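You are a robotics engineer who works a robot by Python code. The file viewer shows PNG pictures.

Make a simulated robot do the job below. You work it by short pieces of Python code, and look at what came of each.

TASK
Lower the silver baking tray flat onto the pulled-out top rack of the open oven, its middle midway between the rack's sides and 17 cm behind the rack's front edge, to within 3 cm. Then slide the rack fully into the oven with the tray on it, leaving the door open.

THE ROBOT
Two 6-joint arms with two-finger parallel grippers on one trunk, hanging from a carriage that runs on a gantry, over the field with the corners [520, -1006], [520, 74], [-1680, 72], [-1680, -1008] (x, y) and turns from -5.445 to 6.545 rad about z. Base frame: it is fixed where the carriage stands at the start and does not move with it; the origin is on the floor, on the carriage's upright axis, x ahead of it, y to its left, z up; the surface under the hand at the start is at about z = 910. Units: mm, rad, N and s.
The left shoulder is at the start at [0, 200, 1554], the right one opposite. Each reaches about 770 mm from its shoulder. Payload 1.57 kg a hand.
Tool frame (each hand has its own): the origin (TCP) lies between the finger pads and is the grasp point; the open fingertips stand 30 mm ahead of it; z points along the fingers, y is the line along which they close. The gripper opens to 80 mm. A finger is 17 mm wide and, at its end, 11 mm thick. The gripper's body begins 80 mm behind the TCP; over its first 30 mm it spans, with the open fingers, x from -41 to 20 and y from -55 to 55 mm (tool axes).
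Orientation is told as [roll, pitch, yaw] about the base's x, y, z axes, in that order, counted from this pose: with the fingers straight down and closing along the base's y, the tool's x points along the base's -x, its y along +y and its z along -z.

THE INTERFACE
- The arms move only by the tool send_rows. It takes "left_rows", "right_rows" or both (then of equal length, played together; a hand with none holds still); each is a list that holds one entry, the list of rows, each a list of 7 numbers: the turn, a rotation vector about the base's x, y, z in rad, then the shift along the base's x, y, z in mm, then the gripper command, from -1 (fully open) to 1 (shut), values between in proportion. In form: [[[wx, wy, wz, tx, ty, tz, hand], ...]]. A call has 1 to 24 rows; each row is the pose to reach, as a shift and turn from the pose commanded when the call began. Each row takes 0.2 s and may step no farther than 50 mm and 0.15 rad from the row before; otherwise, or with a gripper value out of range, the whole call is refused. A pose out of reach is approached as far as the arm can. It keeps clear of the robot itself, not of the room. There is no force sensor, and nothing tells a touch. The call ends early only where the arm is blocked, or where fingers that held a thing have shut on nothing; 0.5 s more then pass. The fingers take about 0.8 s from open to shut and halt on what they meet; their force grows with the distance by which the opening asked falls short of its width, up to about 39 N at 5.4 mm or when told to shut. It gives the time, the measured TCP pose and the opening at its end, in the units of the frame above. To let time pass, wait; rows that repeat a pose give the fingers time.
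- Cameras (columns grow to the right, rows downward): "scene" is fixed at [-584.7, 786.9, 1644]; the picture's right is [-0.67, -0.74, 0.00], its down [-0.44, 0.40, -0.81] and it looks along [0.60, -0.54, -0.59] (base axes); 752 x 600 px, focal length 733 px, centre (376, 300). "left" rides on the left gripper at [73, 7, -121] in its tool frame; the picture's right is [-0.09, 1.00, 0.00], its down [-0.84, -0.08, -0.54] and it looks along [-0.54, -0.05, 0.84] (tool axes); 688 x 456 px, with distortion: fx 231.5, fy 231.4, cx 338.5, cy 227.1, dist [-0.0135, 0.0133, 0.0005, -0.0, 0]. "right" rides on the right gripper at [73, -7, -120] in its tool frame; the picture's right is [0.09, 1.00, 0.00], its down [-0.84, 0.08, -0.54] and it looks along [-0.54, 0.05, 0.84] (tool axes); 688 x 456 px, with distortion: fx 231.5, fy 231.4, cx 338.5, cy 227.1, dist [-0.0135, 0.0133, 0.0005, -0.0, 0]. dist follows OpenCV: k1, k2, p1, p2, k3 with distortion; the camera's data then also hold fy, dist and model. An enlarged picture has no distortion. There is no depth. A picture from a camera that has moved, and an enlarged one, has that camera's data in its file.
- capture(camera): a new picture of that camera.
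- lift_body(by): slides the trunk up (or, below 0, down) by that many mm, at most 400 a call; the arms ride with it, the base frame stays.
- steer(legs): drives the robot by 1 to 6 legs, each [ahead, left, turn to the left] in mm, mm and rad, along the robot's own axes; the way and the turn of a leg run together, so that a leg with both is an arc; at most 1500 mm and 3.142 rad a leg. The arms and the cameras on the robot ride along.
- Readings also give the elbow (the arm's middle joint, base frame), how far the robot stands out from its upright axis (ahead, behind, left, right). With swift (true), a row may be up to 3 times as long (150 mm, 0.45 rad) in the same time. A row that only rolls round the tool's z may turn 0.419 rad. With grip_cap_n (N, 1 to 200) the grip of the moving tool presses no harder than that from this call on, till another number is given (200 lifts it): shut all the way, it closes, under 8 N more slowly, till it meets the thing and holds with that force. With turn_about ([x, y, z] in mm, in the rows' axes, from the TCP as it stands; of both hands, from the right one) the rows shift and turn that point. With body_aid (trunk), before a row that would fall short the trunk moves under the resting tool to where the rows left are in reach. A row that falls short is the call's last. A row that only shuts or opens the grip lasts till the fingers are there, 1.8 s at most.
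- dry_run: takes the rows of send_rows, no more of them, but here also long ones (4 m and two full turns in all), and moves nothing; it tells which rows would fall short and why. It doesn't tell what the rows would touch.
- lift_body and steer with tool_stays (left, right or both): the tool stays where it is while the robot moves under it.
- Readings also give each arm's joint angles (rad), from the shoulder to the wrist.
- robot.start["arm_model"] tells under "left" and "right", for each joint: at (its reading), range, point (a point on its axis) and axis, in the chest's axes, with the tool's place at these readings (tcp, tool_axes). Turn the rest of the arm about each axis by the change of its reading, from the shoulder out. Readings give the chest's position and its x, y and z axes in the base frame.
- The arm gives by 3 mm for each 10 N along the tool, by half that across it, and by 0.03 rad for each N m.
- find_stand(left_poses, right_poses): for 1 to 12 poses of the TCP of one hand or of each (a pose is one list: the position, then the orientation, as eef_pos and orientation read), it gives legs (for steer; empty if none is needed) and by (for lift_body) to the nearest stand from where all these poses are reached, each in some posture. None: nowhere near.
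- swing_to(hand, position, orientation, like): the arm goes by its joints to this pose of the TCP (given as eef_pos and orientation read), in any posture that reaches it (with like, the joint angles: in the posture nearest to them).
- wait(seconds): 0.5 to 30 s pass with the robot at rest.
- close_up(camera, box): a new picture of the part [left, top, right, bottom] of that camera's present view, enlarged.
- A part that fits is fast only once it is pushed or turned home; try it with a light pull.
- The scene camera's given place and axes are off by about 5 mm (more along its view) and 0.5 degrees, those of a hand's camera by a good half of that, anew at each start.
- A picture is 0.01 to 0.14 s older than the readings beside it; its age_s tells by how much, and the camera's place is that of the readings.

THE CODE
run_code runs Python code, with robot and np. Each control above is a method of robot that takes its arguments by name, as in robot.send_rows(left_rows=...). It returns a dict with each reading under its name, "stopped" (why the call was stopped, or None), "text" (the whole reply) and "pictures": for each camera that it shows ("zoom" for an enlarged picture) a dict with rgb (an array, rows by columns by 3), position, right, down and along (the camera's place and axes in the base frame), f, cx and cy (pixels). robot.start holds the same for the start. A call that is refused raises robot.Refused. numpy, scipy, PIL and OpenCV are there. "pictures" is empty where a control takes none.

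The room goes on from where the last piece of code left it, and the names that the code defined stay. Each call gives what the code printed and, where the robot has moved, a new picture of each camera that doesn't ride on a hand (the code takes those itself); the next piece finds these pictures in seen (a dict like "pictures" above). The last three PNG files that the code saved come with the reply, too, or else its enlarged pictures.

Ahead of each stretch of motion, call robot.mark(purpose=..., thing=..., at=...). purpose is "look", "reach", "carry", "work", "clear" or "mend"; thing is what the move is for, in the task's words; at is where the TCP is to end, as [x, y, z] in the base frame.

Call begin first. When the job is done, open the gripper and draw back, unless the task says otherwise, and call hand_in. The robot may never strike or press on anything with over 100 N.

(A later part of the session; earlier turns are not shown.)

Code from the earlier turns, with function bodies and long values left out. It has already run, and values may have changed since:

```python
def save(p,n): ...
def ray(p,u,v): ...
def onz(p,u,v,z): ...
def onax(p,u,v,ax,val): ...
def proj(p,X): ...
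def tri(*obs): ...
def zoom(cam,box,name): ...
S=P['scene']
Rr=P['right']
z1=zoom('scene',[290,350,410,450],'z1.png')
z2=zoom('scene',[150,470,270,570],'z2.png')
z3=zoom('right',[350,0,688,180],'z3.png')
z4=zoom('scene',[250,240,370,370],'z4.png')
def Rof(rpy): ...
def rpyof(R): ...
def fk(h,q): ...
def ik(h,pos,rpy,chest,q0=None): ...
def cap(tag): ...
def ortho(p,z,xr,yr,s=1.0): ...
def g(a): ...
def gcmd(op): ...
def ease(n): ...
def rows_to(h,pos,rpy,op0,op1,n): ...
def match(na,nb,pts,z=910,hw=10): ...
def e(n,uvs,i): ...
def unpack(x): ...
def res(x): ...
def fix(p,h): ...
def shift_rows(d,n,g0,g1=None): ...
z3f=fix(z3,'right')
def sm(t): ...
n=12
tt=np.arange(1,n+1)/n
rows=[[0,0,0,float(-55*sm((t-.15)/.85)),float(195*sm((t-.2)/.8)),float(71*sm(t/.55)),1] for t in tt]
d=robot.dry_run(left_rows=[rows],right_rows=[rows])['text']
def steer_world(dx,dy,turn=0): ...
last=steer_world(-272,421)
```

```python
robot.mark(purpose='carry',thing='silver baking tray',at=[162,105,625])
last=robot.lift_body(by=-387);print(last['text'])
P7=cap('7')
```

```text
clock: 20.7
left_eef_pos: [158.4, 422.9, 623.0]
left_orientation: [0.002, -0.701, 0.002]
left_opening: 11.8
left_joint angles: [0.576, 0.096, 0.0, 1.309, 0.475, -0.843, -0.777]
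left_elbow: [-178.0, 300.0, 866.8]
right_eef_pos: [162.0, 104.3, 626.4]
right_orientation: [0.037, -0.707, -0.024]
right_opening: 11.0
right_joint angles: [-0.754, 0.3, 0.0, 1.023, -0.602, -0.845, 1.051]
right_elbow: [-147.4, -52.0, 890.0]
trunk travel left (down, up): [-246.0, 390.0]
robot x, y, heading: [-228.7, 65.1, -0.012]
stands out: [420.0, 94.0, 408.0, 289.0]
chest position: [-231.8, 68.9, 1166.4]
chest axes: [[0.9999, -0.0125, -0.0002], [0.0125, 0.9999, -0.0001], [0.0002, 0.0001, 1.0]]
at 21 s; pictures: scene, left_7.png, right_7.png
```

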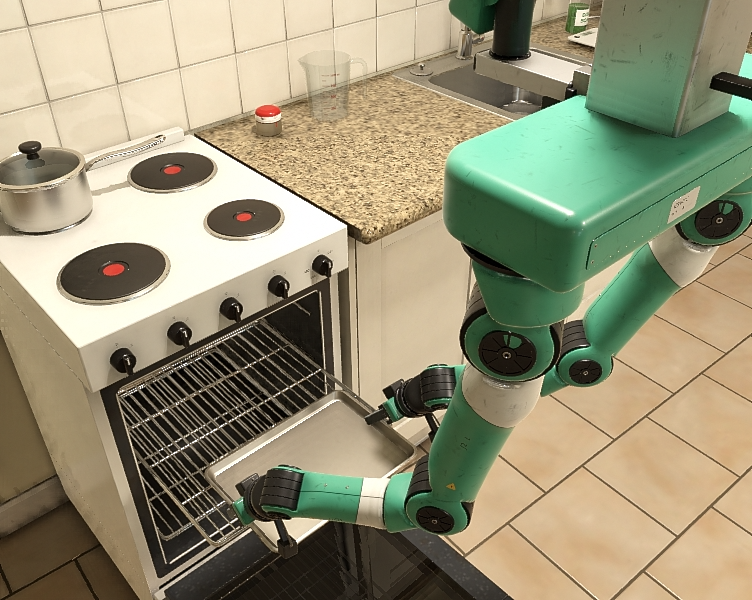

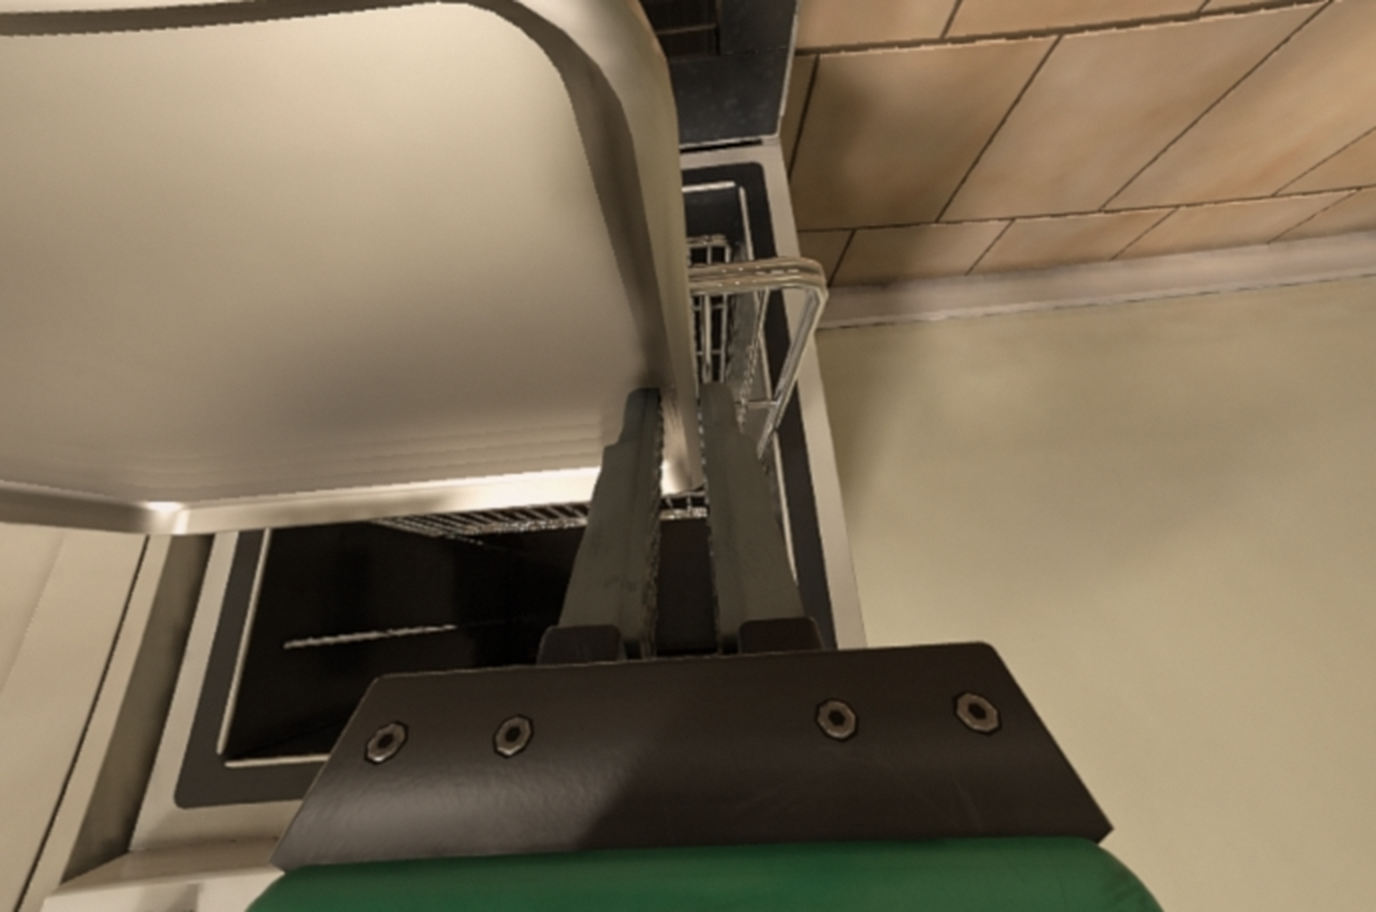

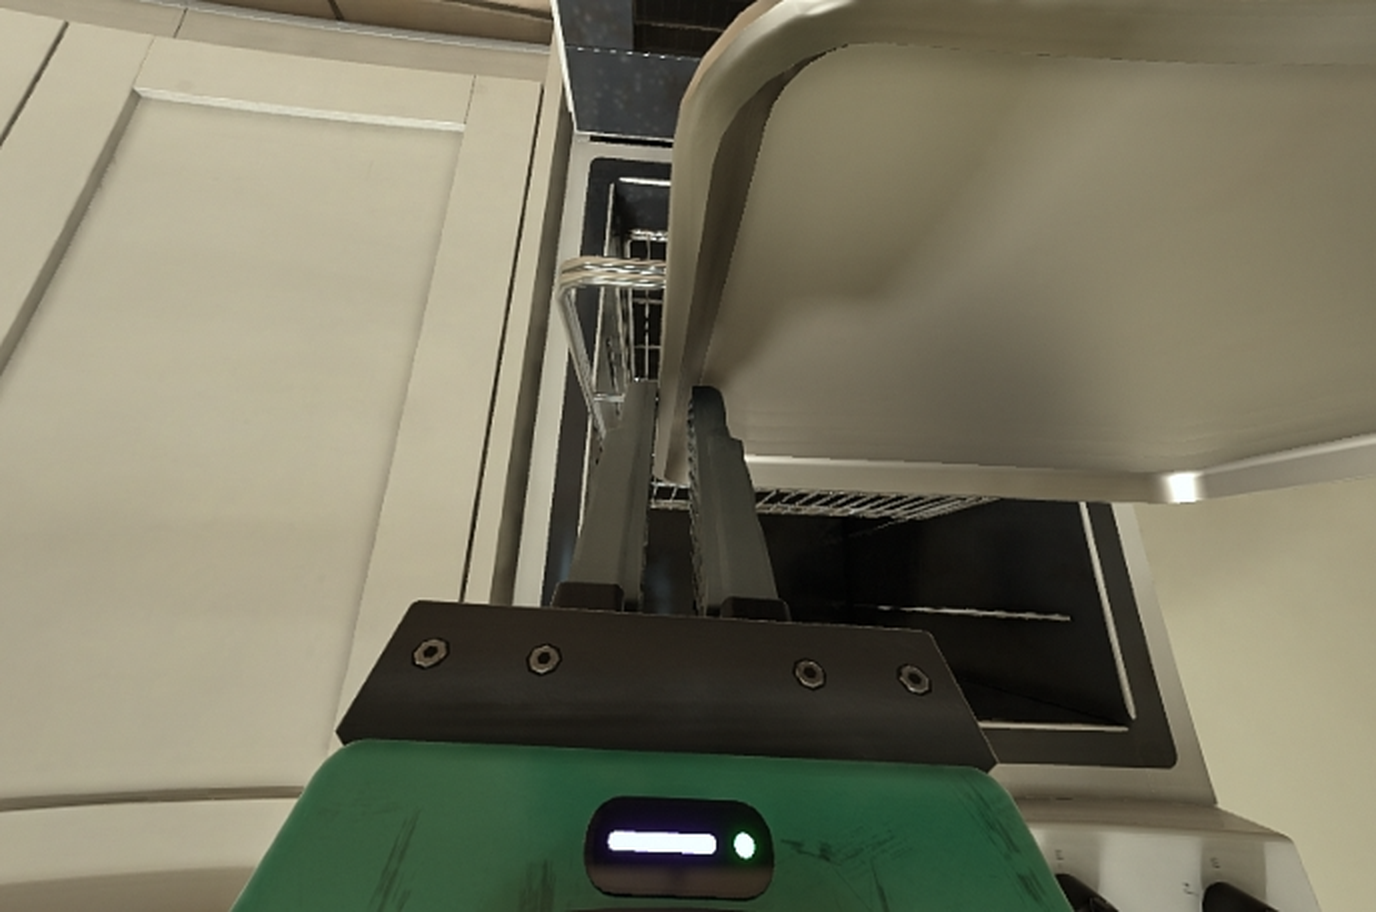

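```python
L7,R7=fix(P7['left'],'left'),fix(P7['right'],'right')
print('FL',tri((z2,408,447),(L7,815/2,274/2)))
print('FR',tri((z1,624,457),(R7,568/2,272/2)))
print('cw1L',tri((z2,210,205),(L7,776/2,404/2)))
print('cw1R',tri((z1,410,282),(R7,594/2,398/2)))
print('lower FL',tri((z2,112,412),(L7,725/2,238/2)),'FR',tri((z1,182,556),(R7,629/2,234/2)))
for z in (550,555,560):
    print(z,onz(L7,750/2,277/2,z),onz(R7,620/2,273/2,z),onz(L7,800/2,350/2,z),onz(R7,576/2,350/2,z))
za=zoom('left',[330,100,450,230],'za.png');zb=zoom('right',[250,100,370,230],'zb.png')
zc=zoom('scene',[130,370,430,580],'zc.png')
```

```text
FL (array([167.45 , 474.353, 560.991]), [1.2858064051513438, 1.2858064051514784])
FR (array([161.296,  64.881, 565.657]), [0.20483883173864717, 0.20483883173881345])
cw1L (array([275.867, 474.469, 564.976]), [0.000556449401577082, 0.0005564494016508126])
cw1R (array([273.608,  62.242, 564.861]), [0.23900260767681342, 0.23900260767675502])
lower FL (array([419.236, 473.827, 316.213]), [0.6126070973054298, 0.6126070973054931]) FR (array([418.383,  63.632, 314.304]), [2.3652007315102623, 2.3652007315103623])
550 [181.85 453.3  550.  ] [179.876  81.147 550.   ] [242.947 484.047 550.   ] [244.872  54.641 550.   ]
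555 [175.356 452.199 555.   ] [173.406  81.811 555.   ] [233.857 481.64  555.   ] [235.732  56.393 555.   ]
560 [168.862 451.098 560.   ] [166.935  82.475 560.   ] [224.767 479.232 560.   ] [226.592  58.146 560.   ]
za.png (452, 688, 3) {'position': array([ 24.2, 428.6, 670.9]), 'right': array([0.066, 0.996, 0.06 ]), 'down': array([ 0.292, -0.077,  0.953]), 'along': array([ 0.954, -0.045, -0.296]), 'f': 801.4, 'cx': 164.9, 'cy': 442.1, 'age_s': 0.047}
zb.png (452, 688, 3) {'position': array([ 28.2,  96.1, 669.8]), 'right': array([-0.068,  0.997, -0.033]), 'down': array([0.285, 0.051, 0.957]), 'along': array([ 0.956,  0.056, -0.288]), 'f': 801.4, 'cx': 442.9, 'cy': 442.1, 'age_s': 0.039}
zc.png (600, 752, 3) {'position': array([-584.7,  786.9, 1644. ]), 'right': array([-0.674, -0.739,  0.   ]), 'down': array([-0.438,  0.399, -0.806]), 'along': array([ 0.595, -0.543, -0.592]), 'f': 1837.5, 'cx': 616.6, 'cy': -138.7, 'age_s': 0.044}
at 21 s; pictures: za.png, zb.png, zc.png
```

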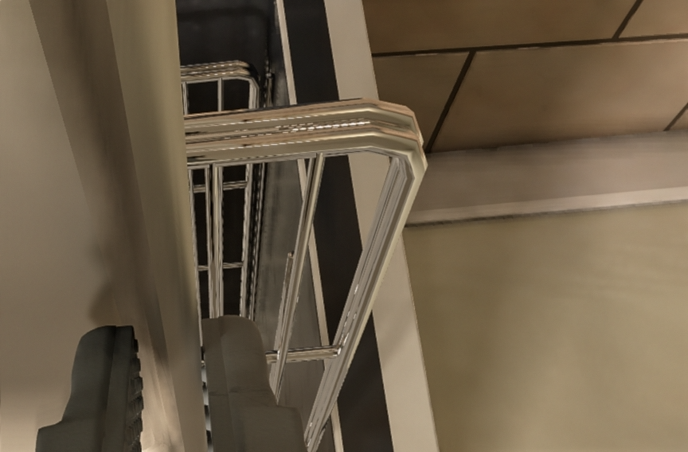

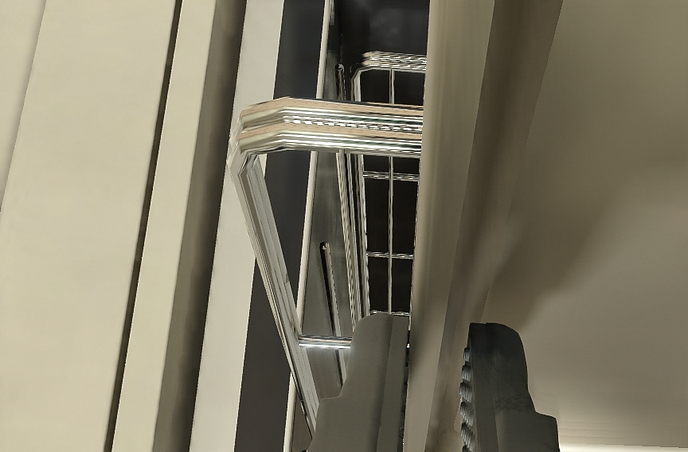

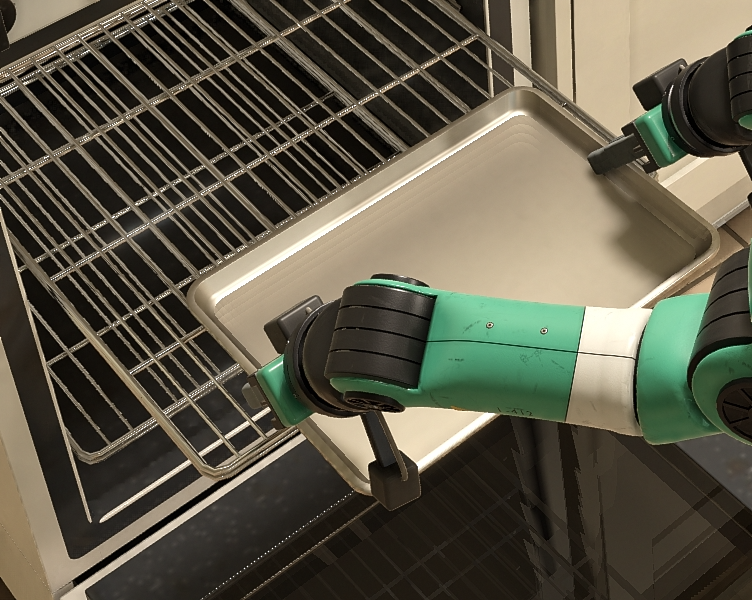

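```python
za7,zb7=fix(za,'left'),fix(zb,'right')
robot.mark(purpose='carry',thing='silver baking tray',at=[320,108,626])
last=steer_world(157,2);print(last['text'])
P8=cap('8')
za=zoom('left',[330,80,450,230],'za.png');zb=zoom('right',[250,80,370,230],'zb.png')
zc=zoom('scene',[110,310,410,560],'zc.png')
```

```text
clock: 22.4
left_eef_pos: [314.4, 422.0, 624.0]
left_orientation: [0.002, -0.701, -0.003]
left_opening: 11.8
left_joint angles: [0.576, 0.096, 0.0, 1.306, 0.475, -0.841, -0.778]
left_elbow: [-19.2, 303.2, 869.1]
right_eef_pos: [318.5, 103.7, 626.4]
right_orientation: [0.038, -0.706, -0.028]
right_opening: 11.0
right_joint angles: [-0.754, 0.3, 0.0, 1.019, -0.604, -0.841, 1.052]
right_elbow: [6.0, -47.0, 891.5]
trunk travel left (down, up): [-246.0, 390.0]
robot x, y, heading: [-77.3, 69.3, -0.014]
stands out: [421.0, 94.0, 408.0, 289.0]
chest position: [-78.0, 69.5, 1166.5]
chest axes: [[0.9999, -0.0159, 0.0001], [0.0159, 0.9999, -0.0001], [-0.0001, 0.0001, 1.0]]
za.png (452, 688, 3) {'position': array([180.2, 428.9, 669.7]), 'right': array([0.073, 0.996, 0.062]), 'down': array([ 0.292, -0.081,  0.953]), 'along': array([ 0.954, -0.051, -0.297]), 'f': 694.6, 'cx': 188.8, 'cy': 443.4, 'age_s': 0.049}
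zb.png (452, 688, 3) {'position': array([183.2,  96.6, 670. ]), 'right': array([-0.067,  0.997, -0.032]), 'down': array([0.284, 0.05 , 0.957]), 'along': array([ 0.956,  0.055, -0.287]), 'f': 694.6, 'cx': 429.7, 'cy': 443.4, 'age_s': 0.04}
zc.png (600, 752, 3) {'position': array([-584.7,  786.9, 1644. ]), 'right': array([-0.674, -0.739,  0.   ]), 'down': array([-0.438,  0.399, -0.806]), 'along': array([ 0.595, -0.543, -0.592]), 'f': 1759.3, 'cx': 654.4, 'cy': -24.0, 'age_s': 0.045}
at 22 s; pictures: scene, za.png, zb.png, zc.png
```

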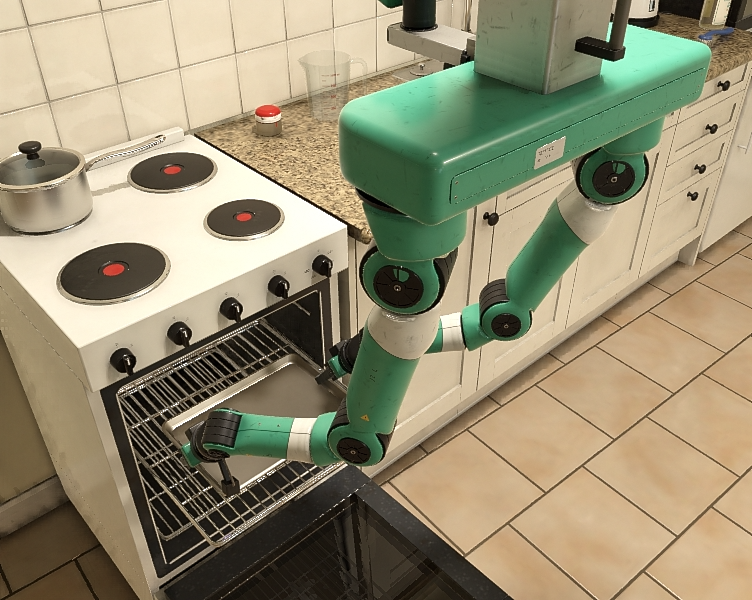

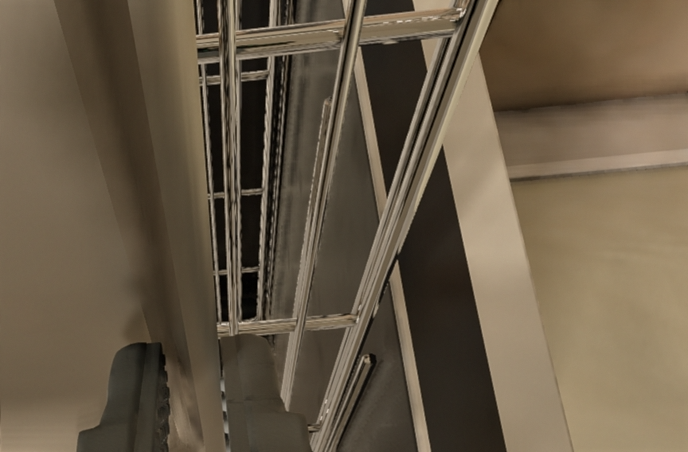

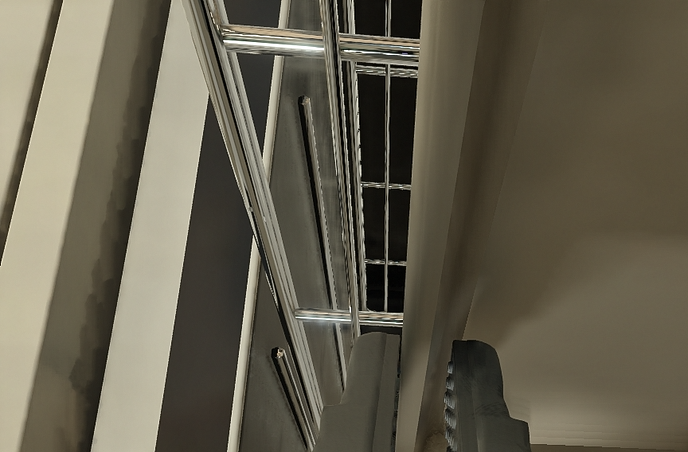

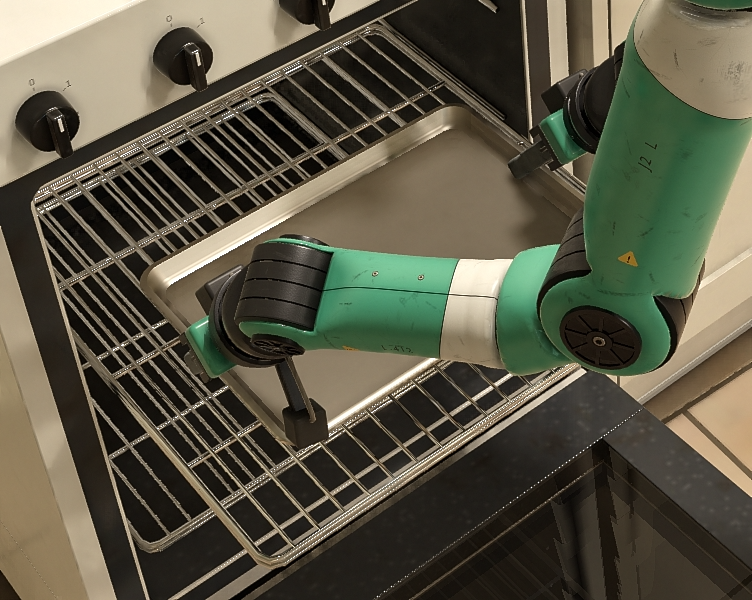

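```python
za8,zb8=fix(za,'left'),fix(zb,'right')
a=tri((za7,338,351),(za8,461,20));b=tri((zb7,300,341),(zb8,224,37));print(a,b)
for nm,z,items in (('L',a[0][2],[(za7,280,145),(za7,280,118),(za8,358,320),(za8,420,170)]),('R',b[0][2],[(zb7,350,141),(zb7,350,115),(zb8,296,314),(zb8,248,170)])):
    print(nm,[onz(p,u,v,z) for p,u,v in items])
# tray pose in the hands: its far corners seen by both cameras
L8,R8=fix(P8['left'],'left'),fix(P8['right'],'right')
for z in (609,612):
  print(z,'back',onz(L8,560/2,506/2,z),onz(L8,220/2,531/2,z),onz(R8,800/2,490/2,z),onz(R8,1140/2,502/2,z))
  print(z,'front inner',onz(L8,400/2,5/2,z+2),onz(R8,900/2,44/2,z+2))
```

```text
(array([285.185, 476.783, 559.562]), [0.2077232019381519, 0.20772320193837734]) (array([288.943,  60.547, 556.695]), [0.0774321241159114, 0.07743212411595177])
L [array([172.462, 449.038, 559.562]), array([164.052, 448.431, 559.562]), array([401.386, 476.721, 559.562]), array([325.78 , 479.147, 559.562])]
R [array([175.644,  83.144, 556.695]), array([167.006,  83.517, 556.695]), array([407.788,  60.858, 556.695]), array([329.136,  58.007, 556.695])]
609 back [450.799 342.538 609.   ] [446.003 134.765 609.   ] [451.682 190.061 609.   ] [440.963 400.597 609.   ]
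609 front inner [212.52  402.841 611.   ] [212.969 123.793 611.   ]
612 back [436.925 346.981 612.   ] [432.38  150.052 612.   ] [438.602 185.663 612.   ] [428.394 386.161 612.   ]
612 front inner [211.032 404.183 614.   ] [211.215 122.514 614.   ]
at 22 s; pictures: none, as the robot has not moved
```

```python
n=5;tt=np.arange(1,n+1)/n
lr=[[0,0,0,float(9*sm(t/.6)),float(5.5*sm(t/.6)),float(-31*sm(t)),1] for t in tt]
rr=[[0,0,0,float(8*sm(t/.6)),float(5.5*sm(t/.6)),float(-32.5*sm(t)),1] for t in tt]
d=robot.dry_run(left_rows=[lr],right_rows=[rr])['text'];print(d)
if 'short' not in d:
    robot.mark(purpose='carry',thing='silver baking tray',at=[326,109,594])
    last=robot.send_rows(left_rows=[lr],right_rows=[rr]);print(last['text'])
    P9=cap('9')
    zc=zoom('scene',[110,310,410,560],'zc.png')
```

```text
every row is in reach
clock: 23.9
left_eef_pos: [325.7, 429.1, 595.2]
left_orientation: [0.0, -0.703, -0.002]
left_opening: 11.7
left_joint angles: [0.579, 0.18, 0.0, 1.061, 0.565, -0.7, -0.901]
left_elbow: [0.4, 314.5, 877.0]
right_eef_pos: [328.4, 111.2, 595.7]
right_orientation: [0.054, -0.712, -0.037]
right_opening: 10.9
right_joint angles: [-0.747, 0.438, 0.0, 0.639, -0.768, -0.637, 1.278]
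right_elbow: [37.7, -24.8, 906.2]
left joints allow a turn about the tool's z of: [2.094, -3.84]
right joints allow a turn about the tool's z of: [1.745, -4.189]
trunk travel left (down, up): [-246.0, 390.0]
robot x, y, heading: [-76.8, 69.3, -0.014]
stands out: [430.0, 94.0, 415.0, 289.0]
chest position: [-75.8, 68.7, 1167.9]
chest axes: [[0.9999, -0.016, 0.0004], [0.016, 0.9999, -0.0003], [-0.0004, 0.0003, 1.0]]
zc.png (600, 752, 3) {'position': array([-584.7,  786.9, 1644. ]), 'right': array([-0.674, -0.739,  0.   ]), 'down': array([-0.438,  0.399, -0.806]), 'along': array([ 0.595, -0.543, -0.592]), 'f': 1759.3, 'cx': 654.4, 'cy': -24.0, 'age_s': 0.027}
at 24 s; pictures: scene, left_9.png, right_9.png, zc.png
```

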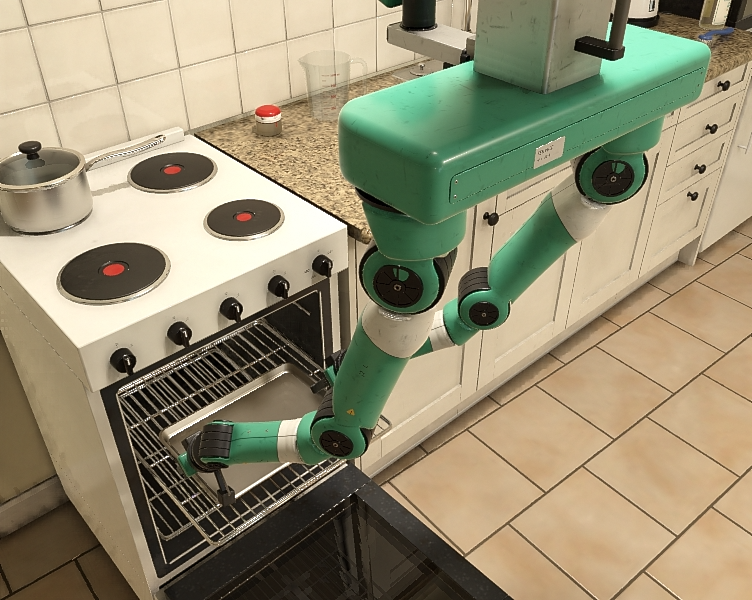

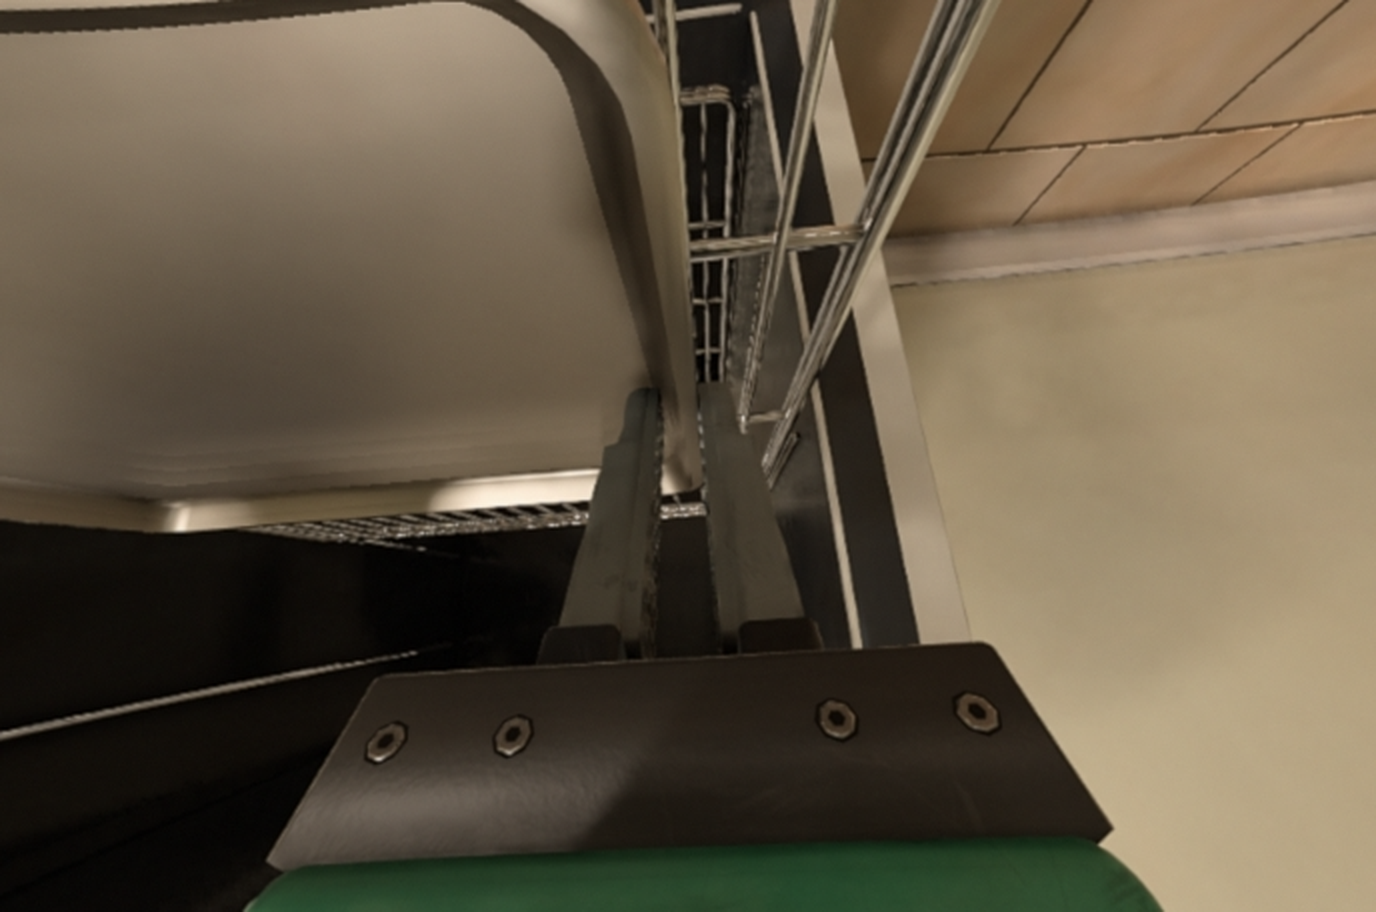

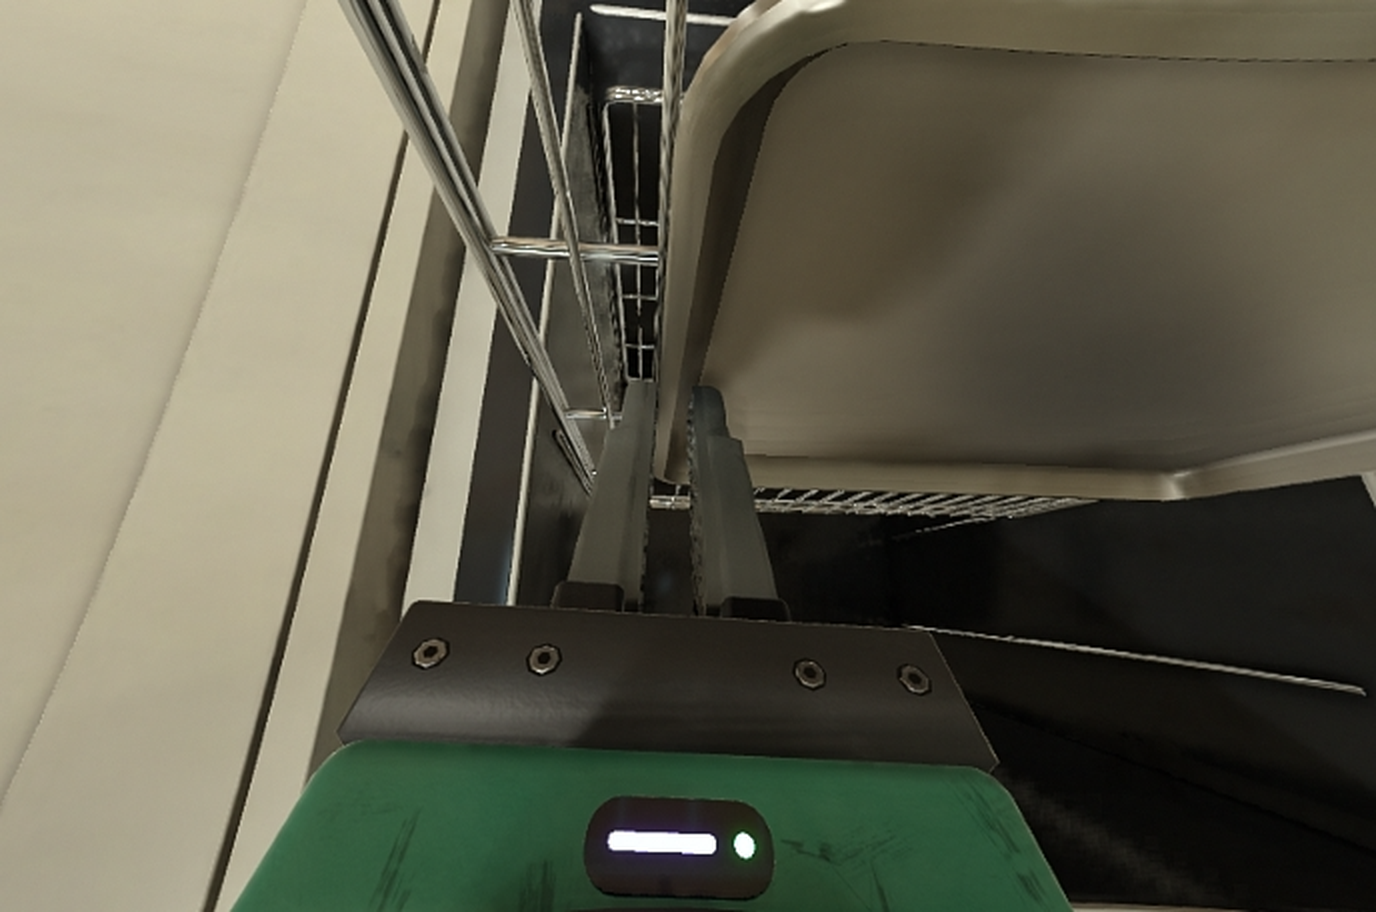

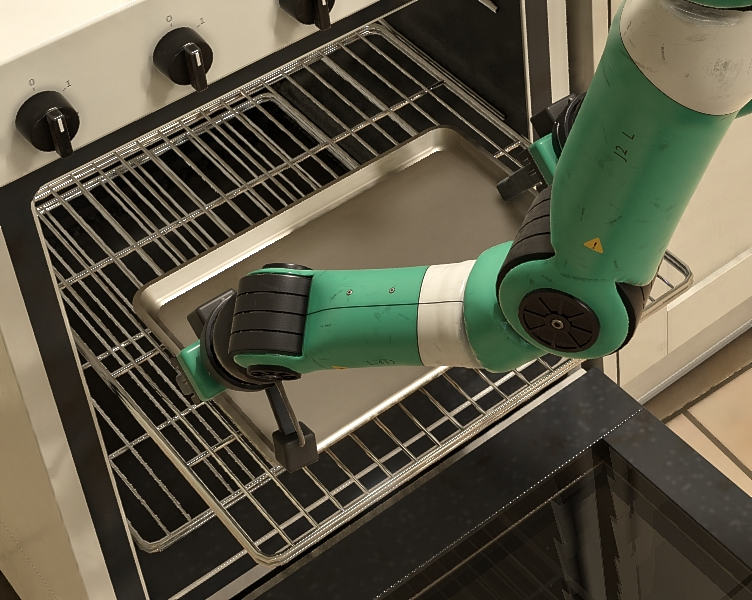

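```python
L9,R9=fix(P9['left'],'left'),fix(P9['right'],'right')
for z in (554,557,560,563):
    print(z,onz(L9,862/2,234/2,z),onz(L9,781/2,416/2,z),onz(R9,493/2,244/2,z),onz(R9,566/2,413/2,z), 'scene spacing',(onz(z1,203,117,z)-onz(z1,410,282,z))[0])
print(tri((za7,338,351),(za8,461,20),(L9,431,117)),tri((zb7,300,341),(zb8,224,37),(R9,246.5,122)))
print('lower rack front',tri((za7,215,70),(L9,705/2,96/2)),tri((zb7,393,61),(R9,636/2,96/2)))
print('rail end',tri((za8,368,357),(L9,797/2,436/2)),tri((zb8,280,351),(R9,560/2,433/2),(z4,393,549)))
ch=np.array(last['chest position'])
for pit in (-0.7,-0.8):
  for x,z in ((326,640),(250,640),(110,640),(110,580),(200,580),(300,580),(400,580)):
    print(pit,x,z,*ik('left',[x,268,z],[0,pit,0],ch))
for p in ([300,109,640],[250,60,650],[200,0,660],[150,-100,660]):
    for pit in (-0.7,-0.9): print('right',p,pit,*ik('right',p,[0,pit,0],ch))
```

```text
554 [294.521 480.199 554.   ] [419.189 478.042 554.   ] [298.421  58.049 554.   ] [424.184  57.348 554.   ] scene spacing 117.64163895256252
557 [291.019 478.574 557.   ] [411.246 476.494 557.   ] [294.813  59.548 557.   ] [416.342  58.871 557.   ] scene spacing 117.3178546251703
560 [287.517 476.948 560.   ] [403.302 474.945 560.   ] [291.205  61.048 560.   ] [408.5    60.394 560.   ] scene spacing 116.99407029777785
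563 [284.015 475.322 563.   ] [395.359 473.396 563.   ] [287.597  62.547 563.   ] [400.659  61.917 563.   ] scene spacing 116.67028597038541
(array([286.628, 477.034, 559.275]), [0.2935970072920479, 0.9173446829018312, 1.1385239074004077]) (array([291.936,  60.081, 556.184]), [0.6950963007341271, 1.8119713879519044, 2.4667315554293228])
lower rack front (array([434.986, 457.204, 303.04 ]), [2.4338523932398064, 2.4338523932399796]) (array([448.818,  81.97 , 288.905]), [0.5428568489579334, 0.5428568489579291])
rail end (array([423.353, 484.384, 563.993]), [1.085332032245783, 1.0853320322456206]) (array([428.774,  52.792, 563.739]), [1.2440198103831146, 1.445463999409524, 1.8883957814510413])
-0.7 326 640 [-0.001 -0.027  0.     1.518 -0.001 -0.79   0.002] 0.0 [-51. 268. 864.] [181. 268. 812.]
-0.7 250 640 [-0.002 -0.275  0.     1.752 -0.001 -0.777  0.002] 0.0 [-126.  268.  867.] [105. 268. 812.]
-0.7 110 640 [-0.007 -0.711  0.     1.967 -0.009 -0.556  0.013] 0.0 [-248.  270.  917.] [-35. 268. 812.]
-0.7 110 580 [-0.007 -0.606  0.     1.646 -0.014 -0.34   0.019] 0.0 [-221.  269.  900.] [-35. 268. 752.]
-0.7 200 580 [-0.002 -0.355  0.     1.536 -0.003 -0.481  0.005] 0.0 [-150.  268.  872.] [ 55. 268. 752.]
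-0.7 300 580 [-0.001 -0.04   0.     1.261 -0.002 -0.521  0.003] 0.0 [-54. 268. 864.] [155. 268. 752.]
-0.7 400 580 [-0.001  0.386  0.     0.654 -0.002 -0.34   0.002] 0.0 [ 69. 268. 900.] [255. 268. 752.]
-0.8 326 640 [-0.001 -0.069  0.     1.496 -0.002 -0.627  0.002] 0.0 [-63. 268. 863.] [165. 268. 797.]
-0.8 250 640 [-0.002 -0.314  0.     1.714 -0.002 -0.601  0.003] 0.0 [-137.  268.  869.] [ 89. 268. 797.]
-0.8 110 640 [-0.012 -0.734  0.     1.897 -0.025 -0.363  0.032] 0.0 [-254.  270.  921.] [-51. 268. 797.]
-0.8 110 580 [-0.012 -0.614  0.     1.562 -0.06  -0.148  0.068] 0.0 [-223.  270.  901.] [-51. 268. 737.]
-0.8 200 580 [-0.003 -0.374  0.     1.471 -0.006 -0.297  0.008] 0.0 [-155.  269.  874.] [ 39. 268. 737.]
-0.8 300 580 [-0.001 -0.065  0.     1.214 -0.003 -0.349  0.004] 0.0 [-62. 268. 863.] [139. 268. 737.]
-0.8 400 580 [-0.001  0.363  0.     0.61  -0.004 -0.173  0.005] 0.0 [ 63. 268. 897.] [239. 268. 737.]
right [300, 109, 640] -0.7 [-0.802  0.243  0.     1.162 -0.599 -0.96   1.039] 1.9 [ -3. -55. 882.] [155. 108. 810.]
right [300, 109, 640] -0.9 [-0.877  0.211  0.     1.071 -0.925 -0.854  1.359] 0.0 [-14. -57. 879.] [124. 109. 780.]
right [250, 60, 650] -0.7 [-0.784 -0.045  0.     1.529 -0.564 -0.96   0.97 ] 14.6 [ -62. -117.  864.] [102.  46. 810.]
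right [250, 60, 650] -0.9 [-0.906 -0.055  0.     1.451 -0.863 -0.947  1.269] 0.0 [ -65. -118.  864.] [ 74.  60. 790.]
right [200, 0, 660] -0.7 [-0.736 -0.311  0.     1.821 -0.525 -0.96   0.901] 14.0 [-121. -172.  869.] [ 52. -15. 822.]
right [200, 0, 660] -0.9 [-0.915 -0.319  0.     1.73  -0.856 -0.96   1.262] 1.0 [-114. -181.  870.] [ 24.  -1. 799.]
right [150, -100, 660] -0.7 [-0.365 -0.593  0.     2.024 -0.329 -0.791  0.52 ] 0.0 [-208. -181.  898.] [   5. -100.  832.]
right [150, -100, 660] -0.9 [-0.558 -0.641  0.     1.894 -0.826 -0.599  1.101] 0.0 [-207. -213.  905.] [ -26. -100.  800.]
at 24 s; pictures: none, as the robot has not moved
```

```python
from scipy.interpolate import PchipInterpolator
def path_rows(h,way,times,rpy,grip,n):
    p0=np.array(last[h+'_eef_pos'])
    f=PchipInterpolator([0]+times,np.array([p0]+way)-p0)
    w=np.array(rpy,float)
    return [[*(w*sm((t-.2)/.8)).tolist(),*f(t).tolist(),float(grip(t))] for t in np.arange(1,n+1)/n]
go=gcmd(36)
n=15
lr=[[0,0,0,0,0,0,go]]+path_rows('left',[[318,429,622],[285,410,645],[150,285,630],[120,268,590],[120,268,575]],[.13,.27,.72,.9,1],[0,-0.05,0],lambda t:go+(1-go)*sm((t-.3)/.4),n)
rr=[[0,0,0,0,0,0,go]]+path_rows('right',[[318,109,622],[280,80,640],[150,-80,660]],[.13,.3,1],[0,-0.05,0],lambda t:go+(-1-go)*sm((t-.3)/.4),n)
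print(np.linalg.norm(np.diff(np.array(lr)[:,3:6],axis=0),axis=1))
d=robot.dry_run(left_rows=[lr],right_rows=[rr])['text'];print(d)
if 'short' not in d:
    robot.mark(purpose='clear',thing='silver baking tray',at=[150,-80,660])
    last=robot.send_rows(left_rows=[lr],right_rows=[rr]);print(last['text'])
    P10=cap('10')
    zc=zoom('scene',[110,310,410,560],'zc.png')
```

```text
[14.65  14.131 20.422 23.512 23.531 28.539 31.318 31.732 29.759 25.449
 19.322 21.831 21.76  12.885  9.426]
right hand would fall short: row 7, 8, 9, 10, 11 (row 7: joint 5 at its end (1 is at the shoulder); short by 20.0 mm and 0.0 rad; another posture of the arm reaches the last pose; with body_aid the robot looks for a place from which the rows are in reach)
at 24 s; pictures: scene
```

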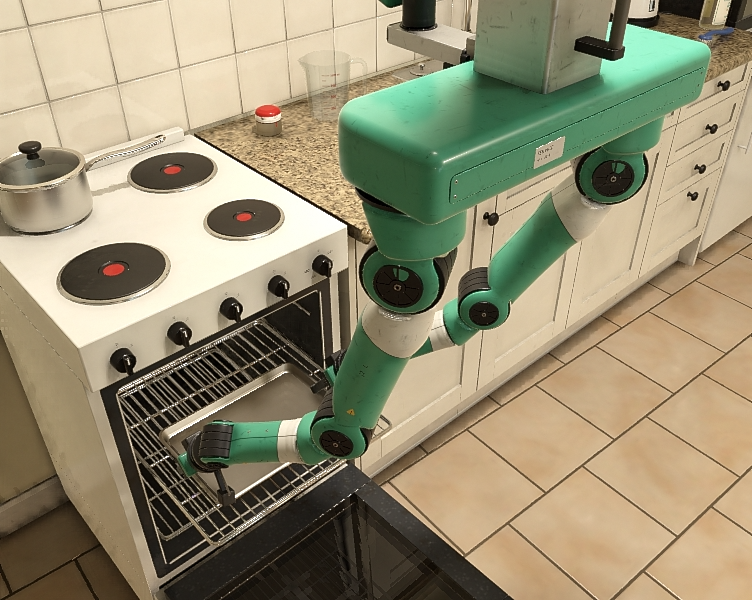

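```python
rr=[[0,0,0,0,0,0,go]]+path_rows('right',[[322,109,620],[298,70,628],[160,-50,632]],[.13,.3,1],[0,0,0.4],lambda t:go+(-1-go)*sm((t-.3)/.4),n)
d=robot.dry_run(left_rows=[lr],right_rows=[rr])['text'];print(d)
if 'short' not in d:
    robot.mark(purpose='clear',thing='silver baking tray',at=[160,-50,632])
    last=robot.send_rows(left_rows=[lr],right_rows=[rr]);print(last['text'])
    P10=cap('10')
    zc=zoom('scene',[110,310,410,560],'zc.png')
```

```text
every row is in reach
clock: 28.3
left_eef_pos: [118.4, 267.6, 573.6]
left_orientation: [-0.005, -0.746, 0.005]
left_opening: 0.0
left_joint angles: [-0.03, -0.585, 0.0, 1.573, -0.122, -0.243, 0.157]
left_elbow: [-214.3, 275.5, 892.1]
right_eef_pos: [157.6, -49.5, 629.3]
right_orientation: [0.04, -0.706, 0.369]
right_opening: 79.3
right_joint angles: [-0.199, -0.499, 0.0, 1.85, 0.258, -0.674, -0.346]
right_elbow: [-192.3, -152.6, 884.0]
left joints allow a turn about the tool's z of: [3.316, -2.967]
right joints allow a turn about the tool's z of: [3.316, -2.618]
trunk travel left (down, up): [-246.0, 390.0]
robot x, y, heading: [-76.8, 69.3, -0.014]
stands out: [286.0, 202.0, 265.0, 274.0]
chest position: [-76.2, 69.1, 1167.6]
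chest axes: [[0.9999, -0.0159, -0.0001], [0.0159, 0.9999, 0.0], [0.0001, 0.0, 1.0]]
zc.png (600, 752, 3) {'position': array([-584.7,  786.9, 1644. ]), 'right': array([-0.674, -0.739,  0.   ]), 'down': array([-0.438,  0.399, -0.806]), 'along': array([ 0.595, -0.543, -0.592]), 'f': 1759.3, 'cx': 654.4, 'cy': -24.0, 'age_s': 0.031}
at 28 s; pictures: scene, left_10.png, right_10.png, zc.png
```

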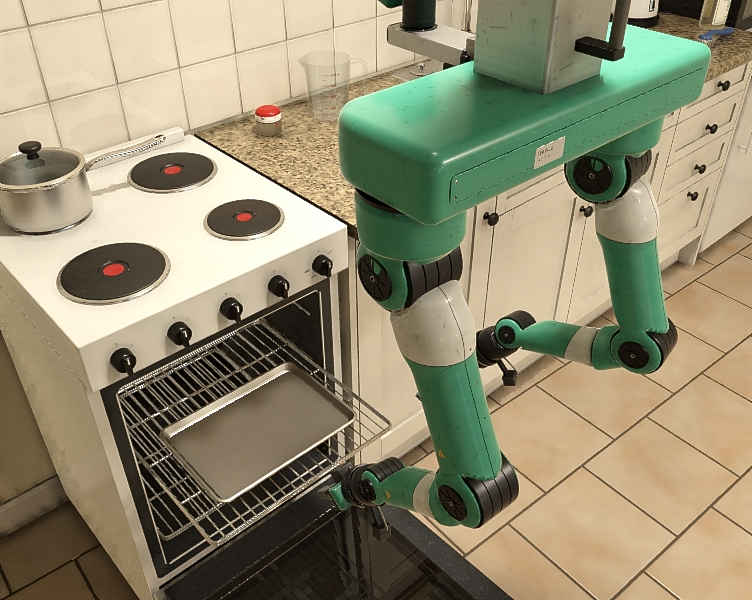

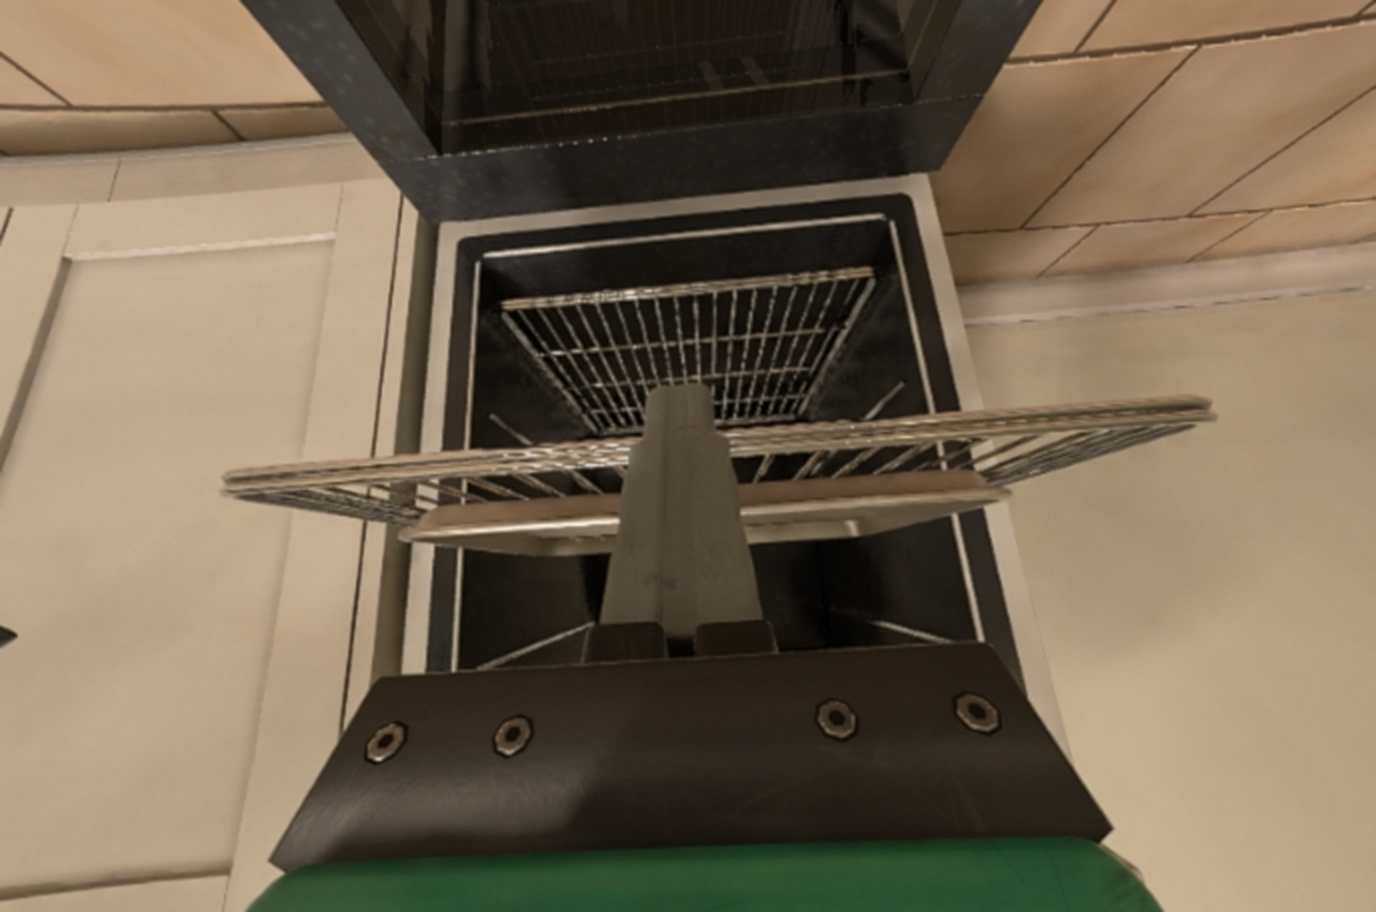

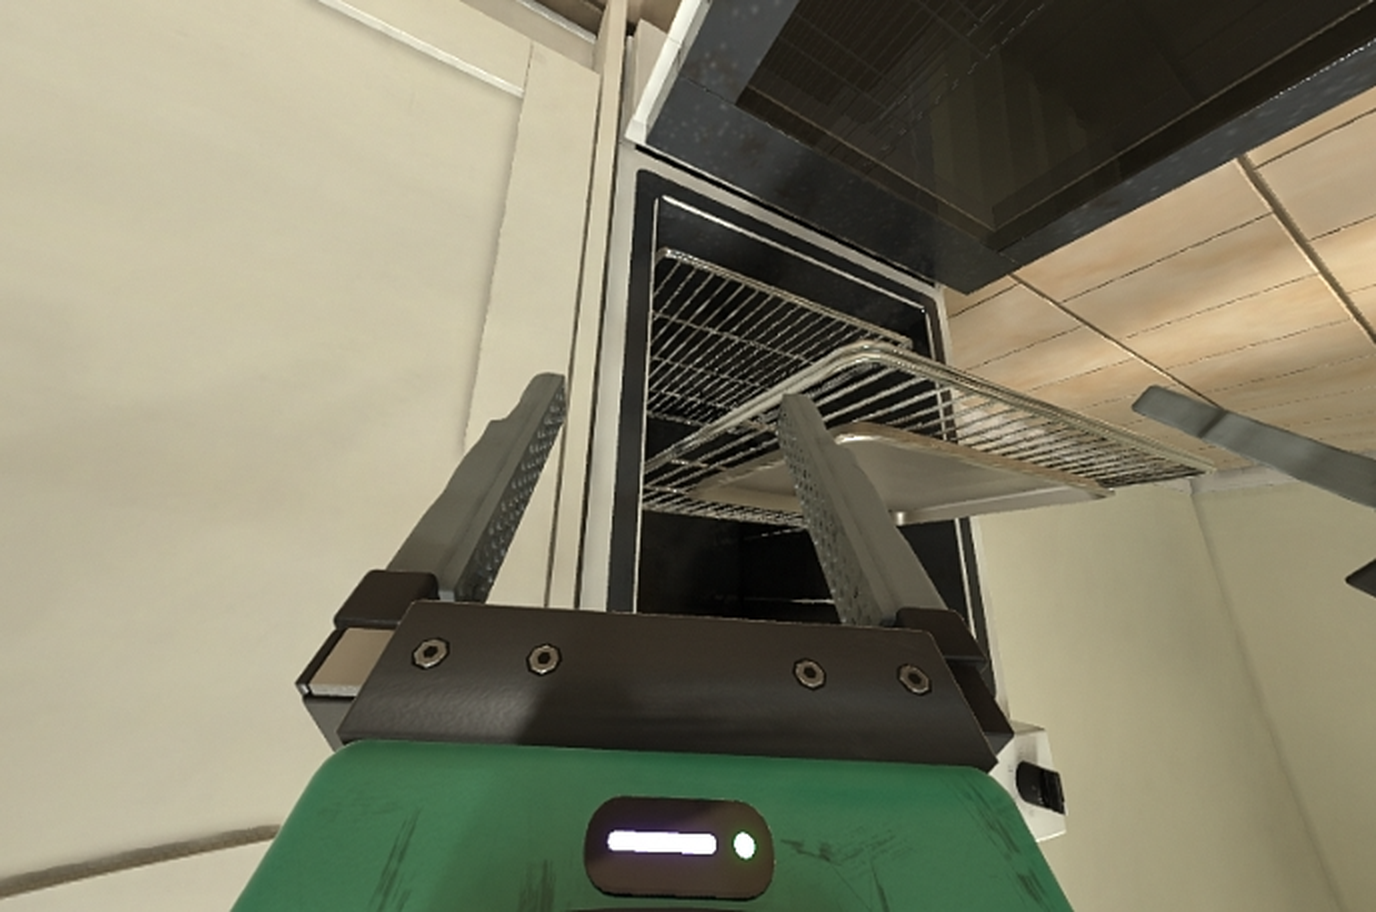

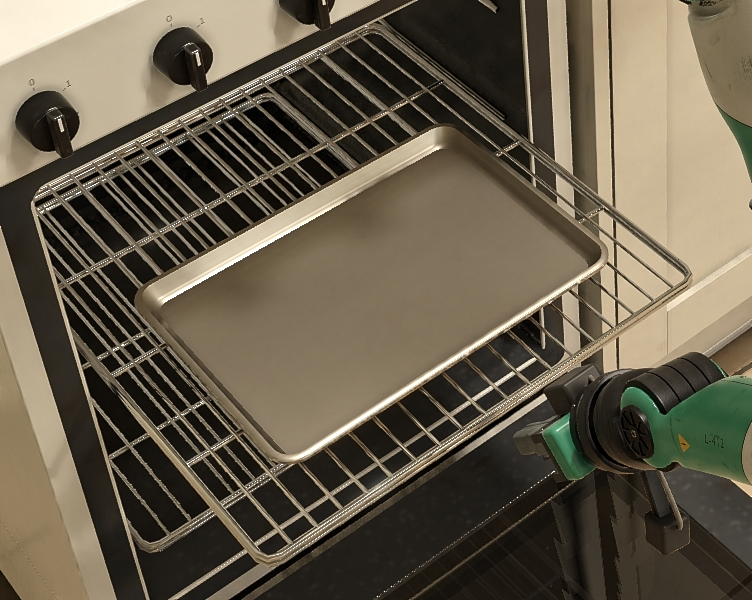

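```python
zc10=zc
T={k:np.mean([onz(zc,*uv,581) for uv in v],0) for k,v in dict(front=[(320,449),(590,275)],back=[(160,276),(420,132)],left=[(145,318),(262,451)],right=[(470,138),(596,236)]).items()}
K={k:np.mean([onz(zc,*uv,559) for uv in v],0) for k,v in dict(front=[(320,536),(660,304)],left=[(120,396),(245,543)],right=[(560,167),(675,259)]).items()}
print(T,K)
print('behind front',(T['front'][0]+T['back'][0])/2-(K['front'][0]-3),'side off',(T['left'][1]+T['right'][1]-K['left'][1]-K['right'][1])/2)
L10,R10=fix(P10['left'],'left'),fix(P10['right'],'right')
for x in (163,167,171): print(x,onax(L10,600/2,452/2,0,x),onax(L10,770/2,439/2,0,x))
print('FR',tri((L10,228/2,483/2),(R10,862/2,350/2)),'FL',tri((L10,1208/2,409/2),(R10,1212/2,466/2)))
print('lower',tri((L10,503/2,306/2),(R10,665/2,253/2),(z1,182,556)),tri((L10,872/2,272/2),(R10,909/2,343/2),(z2,112,412)))
print('top',tri((L10,228/2,483/2),(R10,862/2,350/2),(z1,624,457)),tri((L10,1208/2,409/2),(R10,1212/2,466/2),(z2,408,447)))
print('tip',onax(R10,1132/2,408/2,1,262),onax(R10,1152/2,386/2,1,262))
zb=zoom('right',[500,170,620,250],'zb.png')
```

```text
{'front': array([210.826, 266.527, 581.   ]), 'back': array([449.853, 264.808, 581.   ]), 'left': array([327.539, 431.158, 581.   ]), 'right': array([327.244, 101.911, 581.   ])} {'front': array([162.276, 266.952, 559.   ]), 'left': array([285.161, 478.366, 559.   ]), 'right': array([269.717,  53.74 , 559.   ])}
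behind front 171.06335625653935 side off 0.4816876167881503
163 [163.    233.299 559.884] [163.    301.273 559.777]
167 [167.    232.41  558.762] [167.    301.915 558.652]
171 [171.    231.521 557.639] [171.    302.558 557.527]
FR (array([175.935,  62.084, 557.873]), [0.27771751700723346, 0.2777175170072893]) FL (array([173.99 , 476.594, 557.201]), [0.5581321164966437, 0.5581321164966717])
lower (array([425.677,  64.473, 309.954]), [4.4154591149826405, 4.6777657648367725, 5.904827028353845]) (array([430.365, 471.761, 305.848]), [1.7761745662527555, 3.167264220062154, 3.1526390787058256])
top (array([172.494,  60.364, 557.844]), [3.573591150689011, 2.5110988416536264, 5.190128966270451]) (array([171.42 , 473.658, 557.242]), [1.241813658335836, 1.7936018230604123, 2.20983518619743])
tip [146.488 262.    557.372] [135.34  262.    546.925]
zb.png (452, 688, 3) {'position': array([  38.2, -107.7,  674. ]), 'right': array([-0.449,  0.893, -0.03 ]), 'down': array([0.242, 0.154, 0.958]), 'along': array([ 0.86 ,  0.423, -0.286]), 'f': 1302.7, 'cx': -897.4, 'cy': 323.1, 'age_s': 0.026}
at 28 s; pictures: zb.png
```

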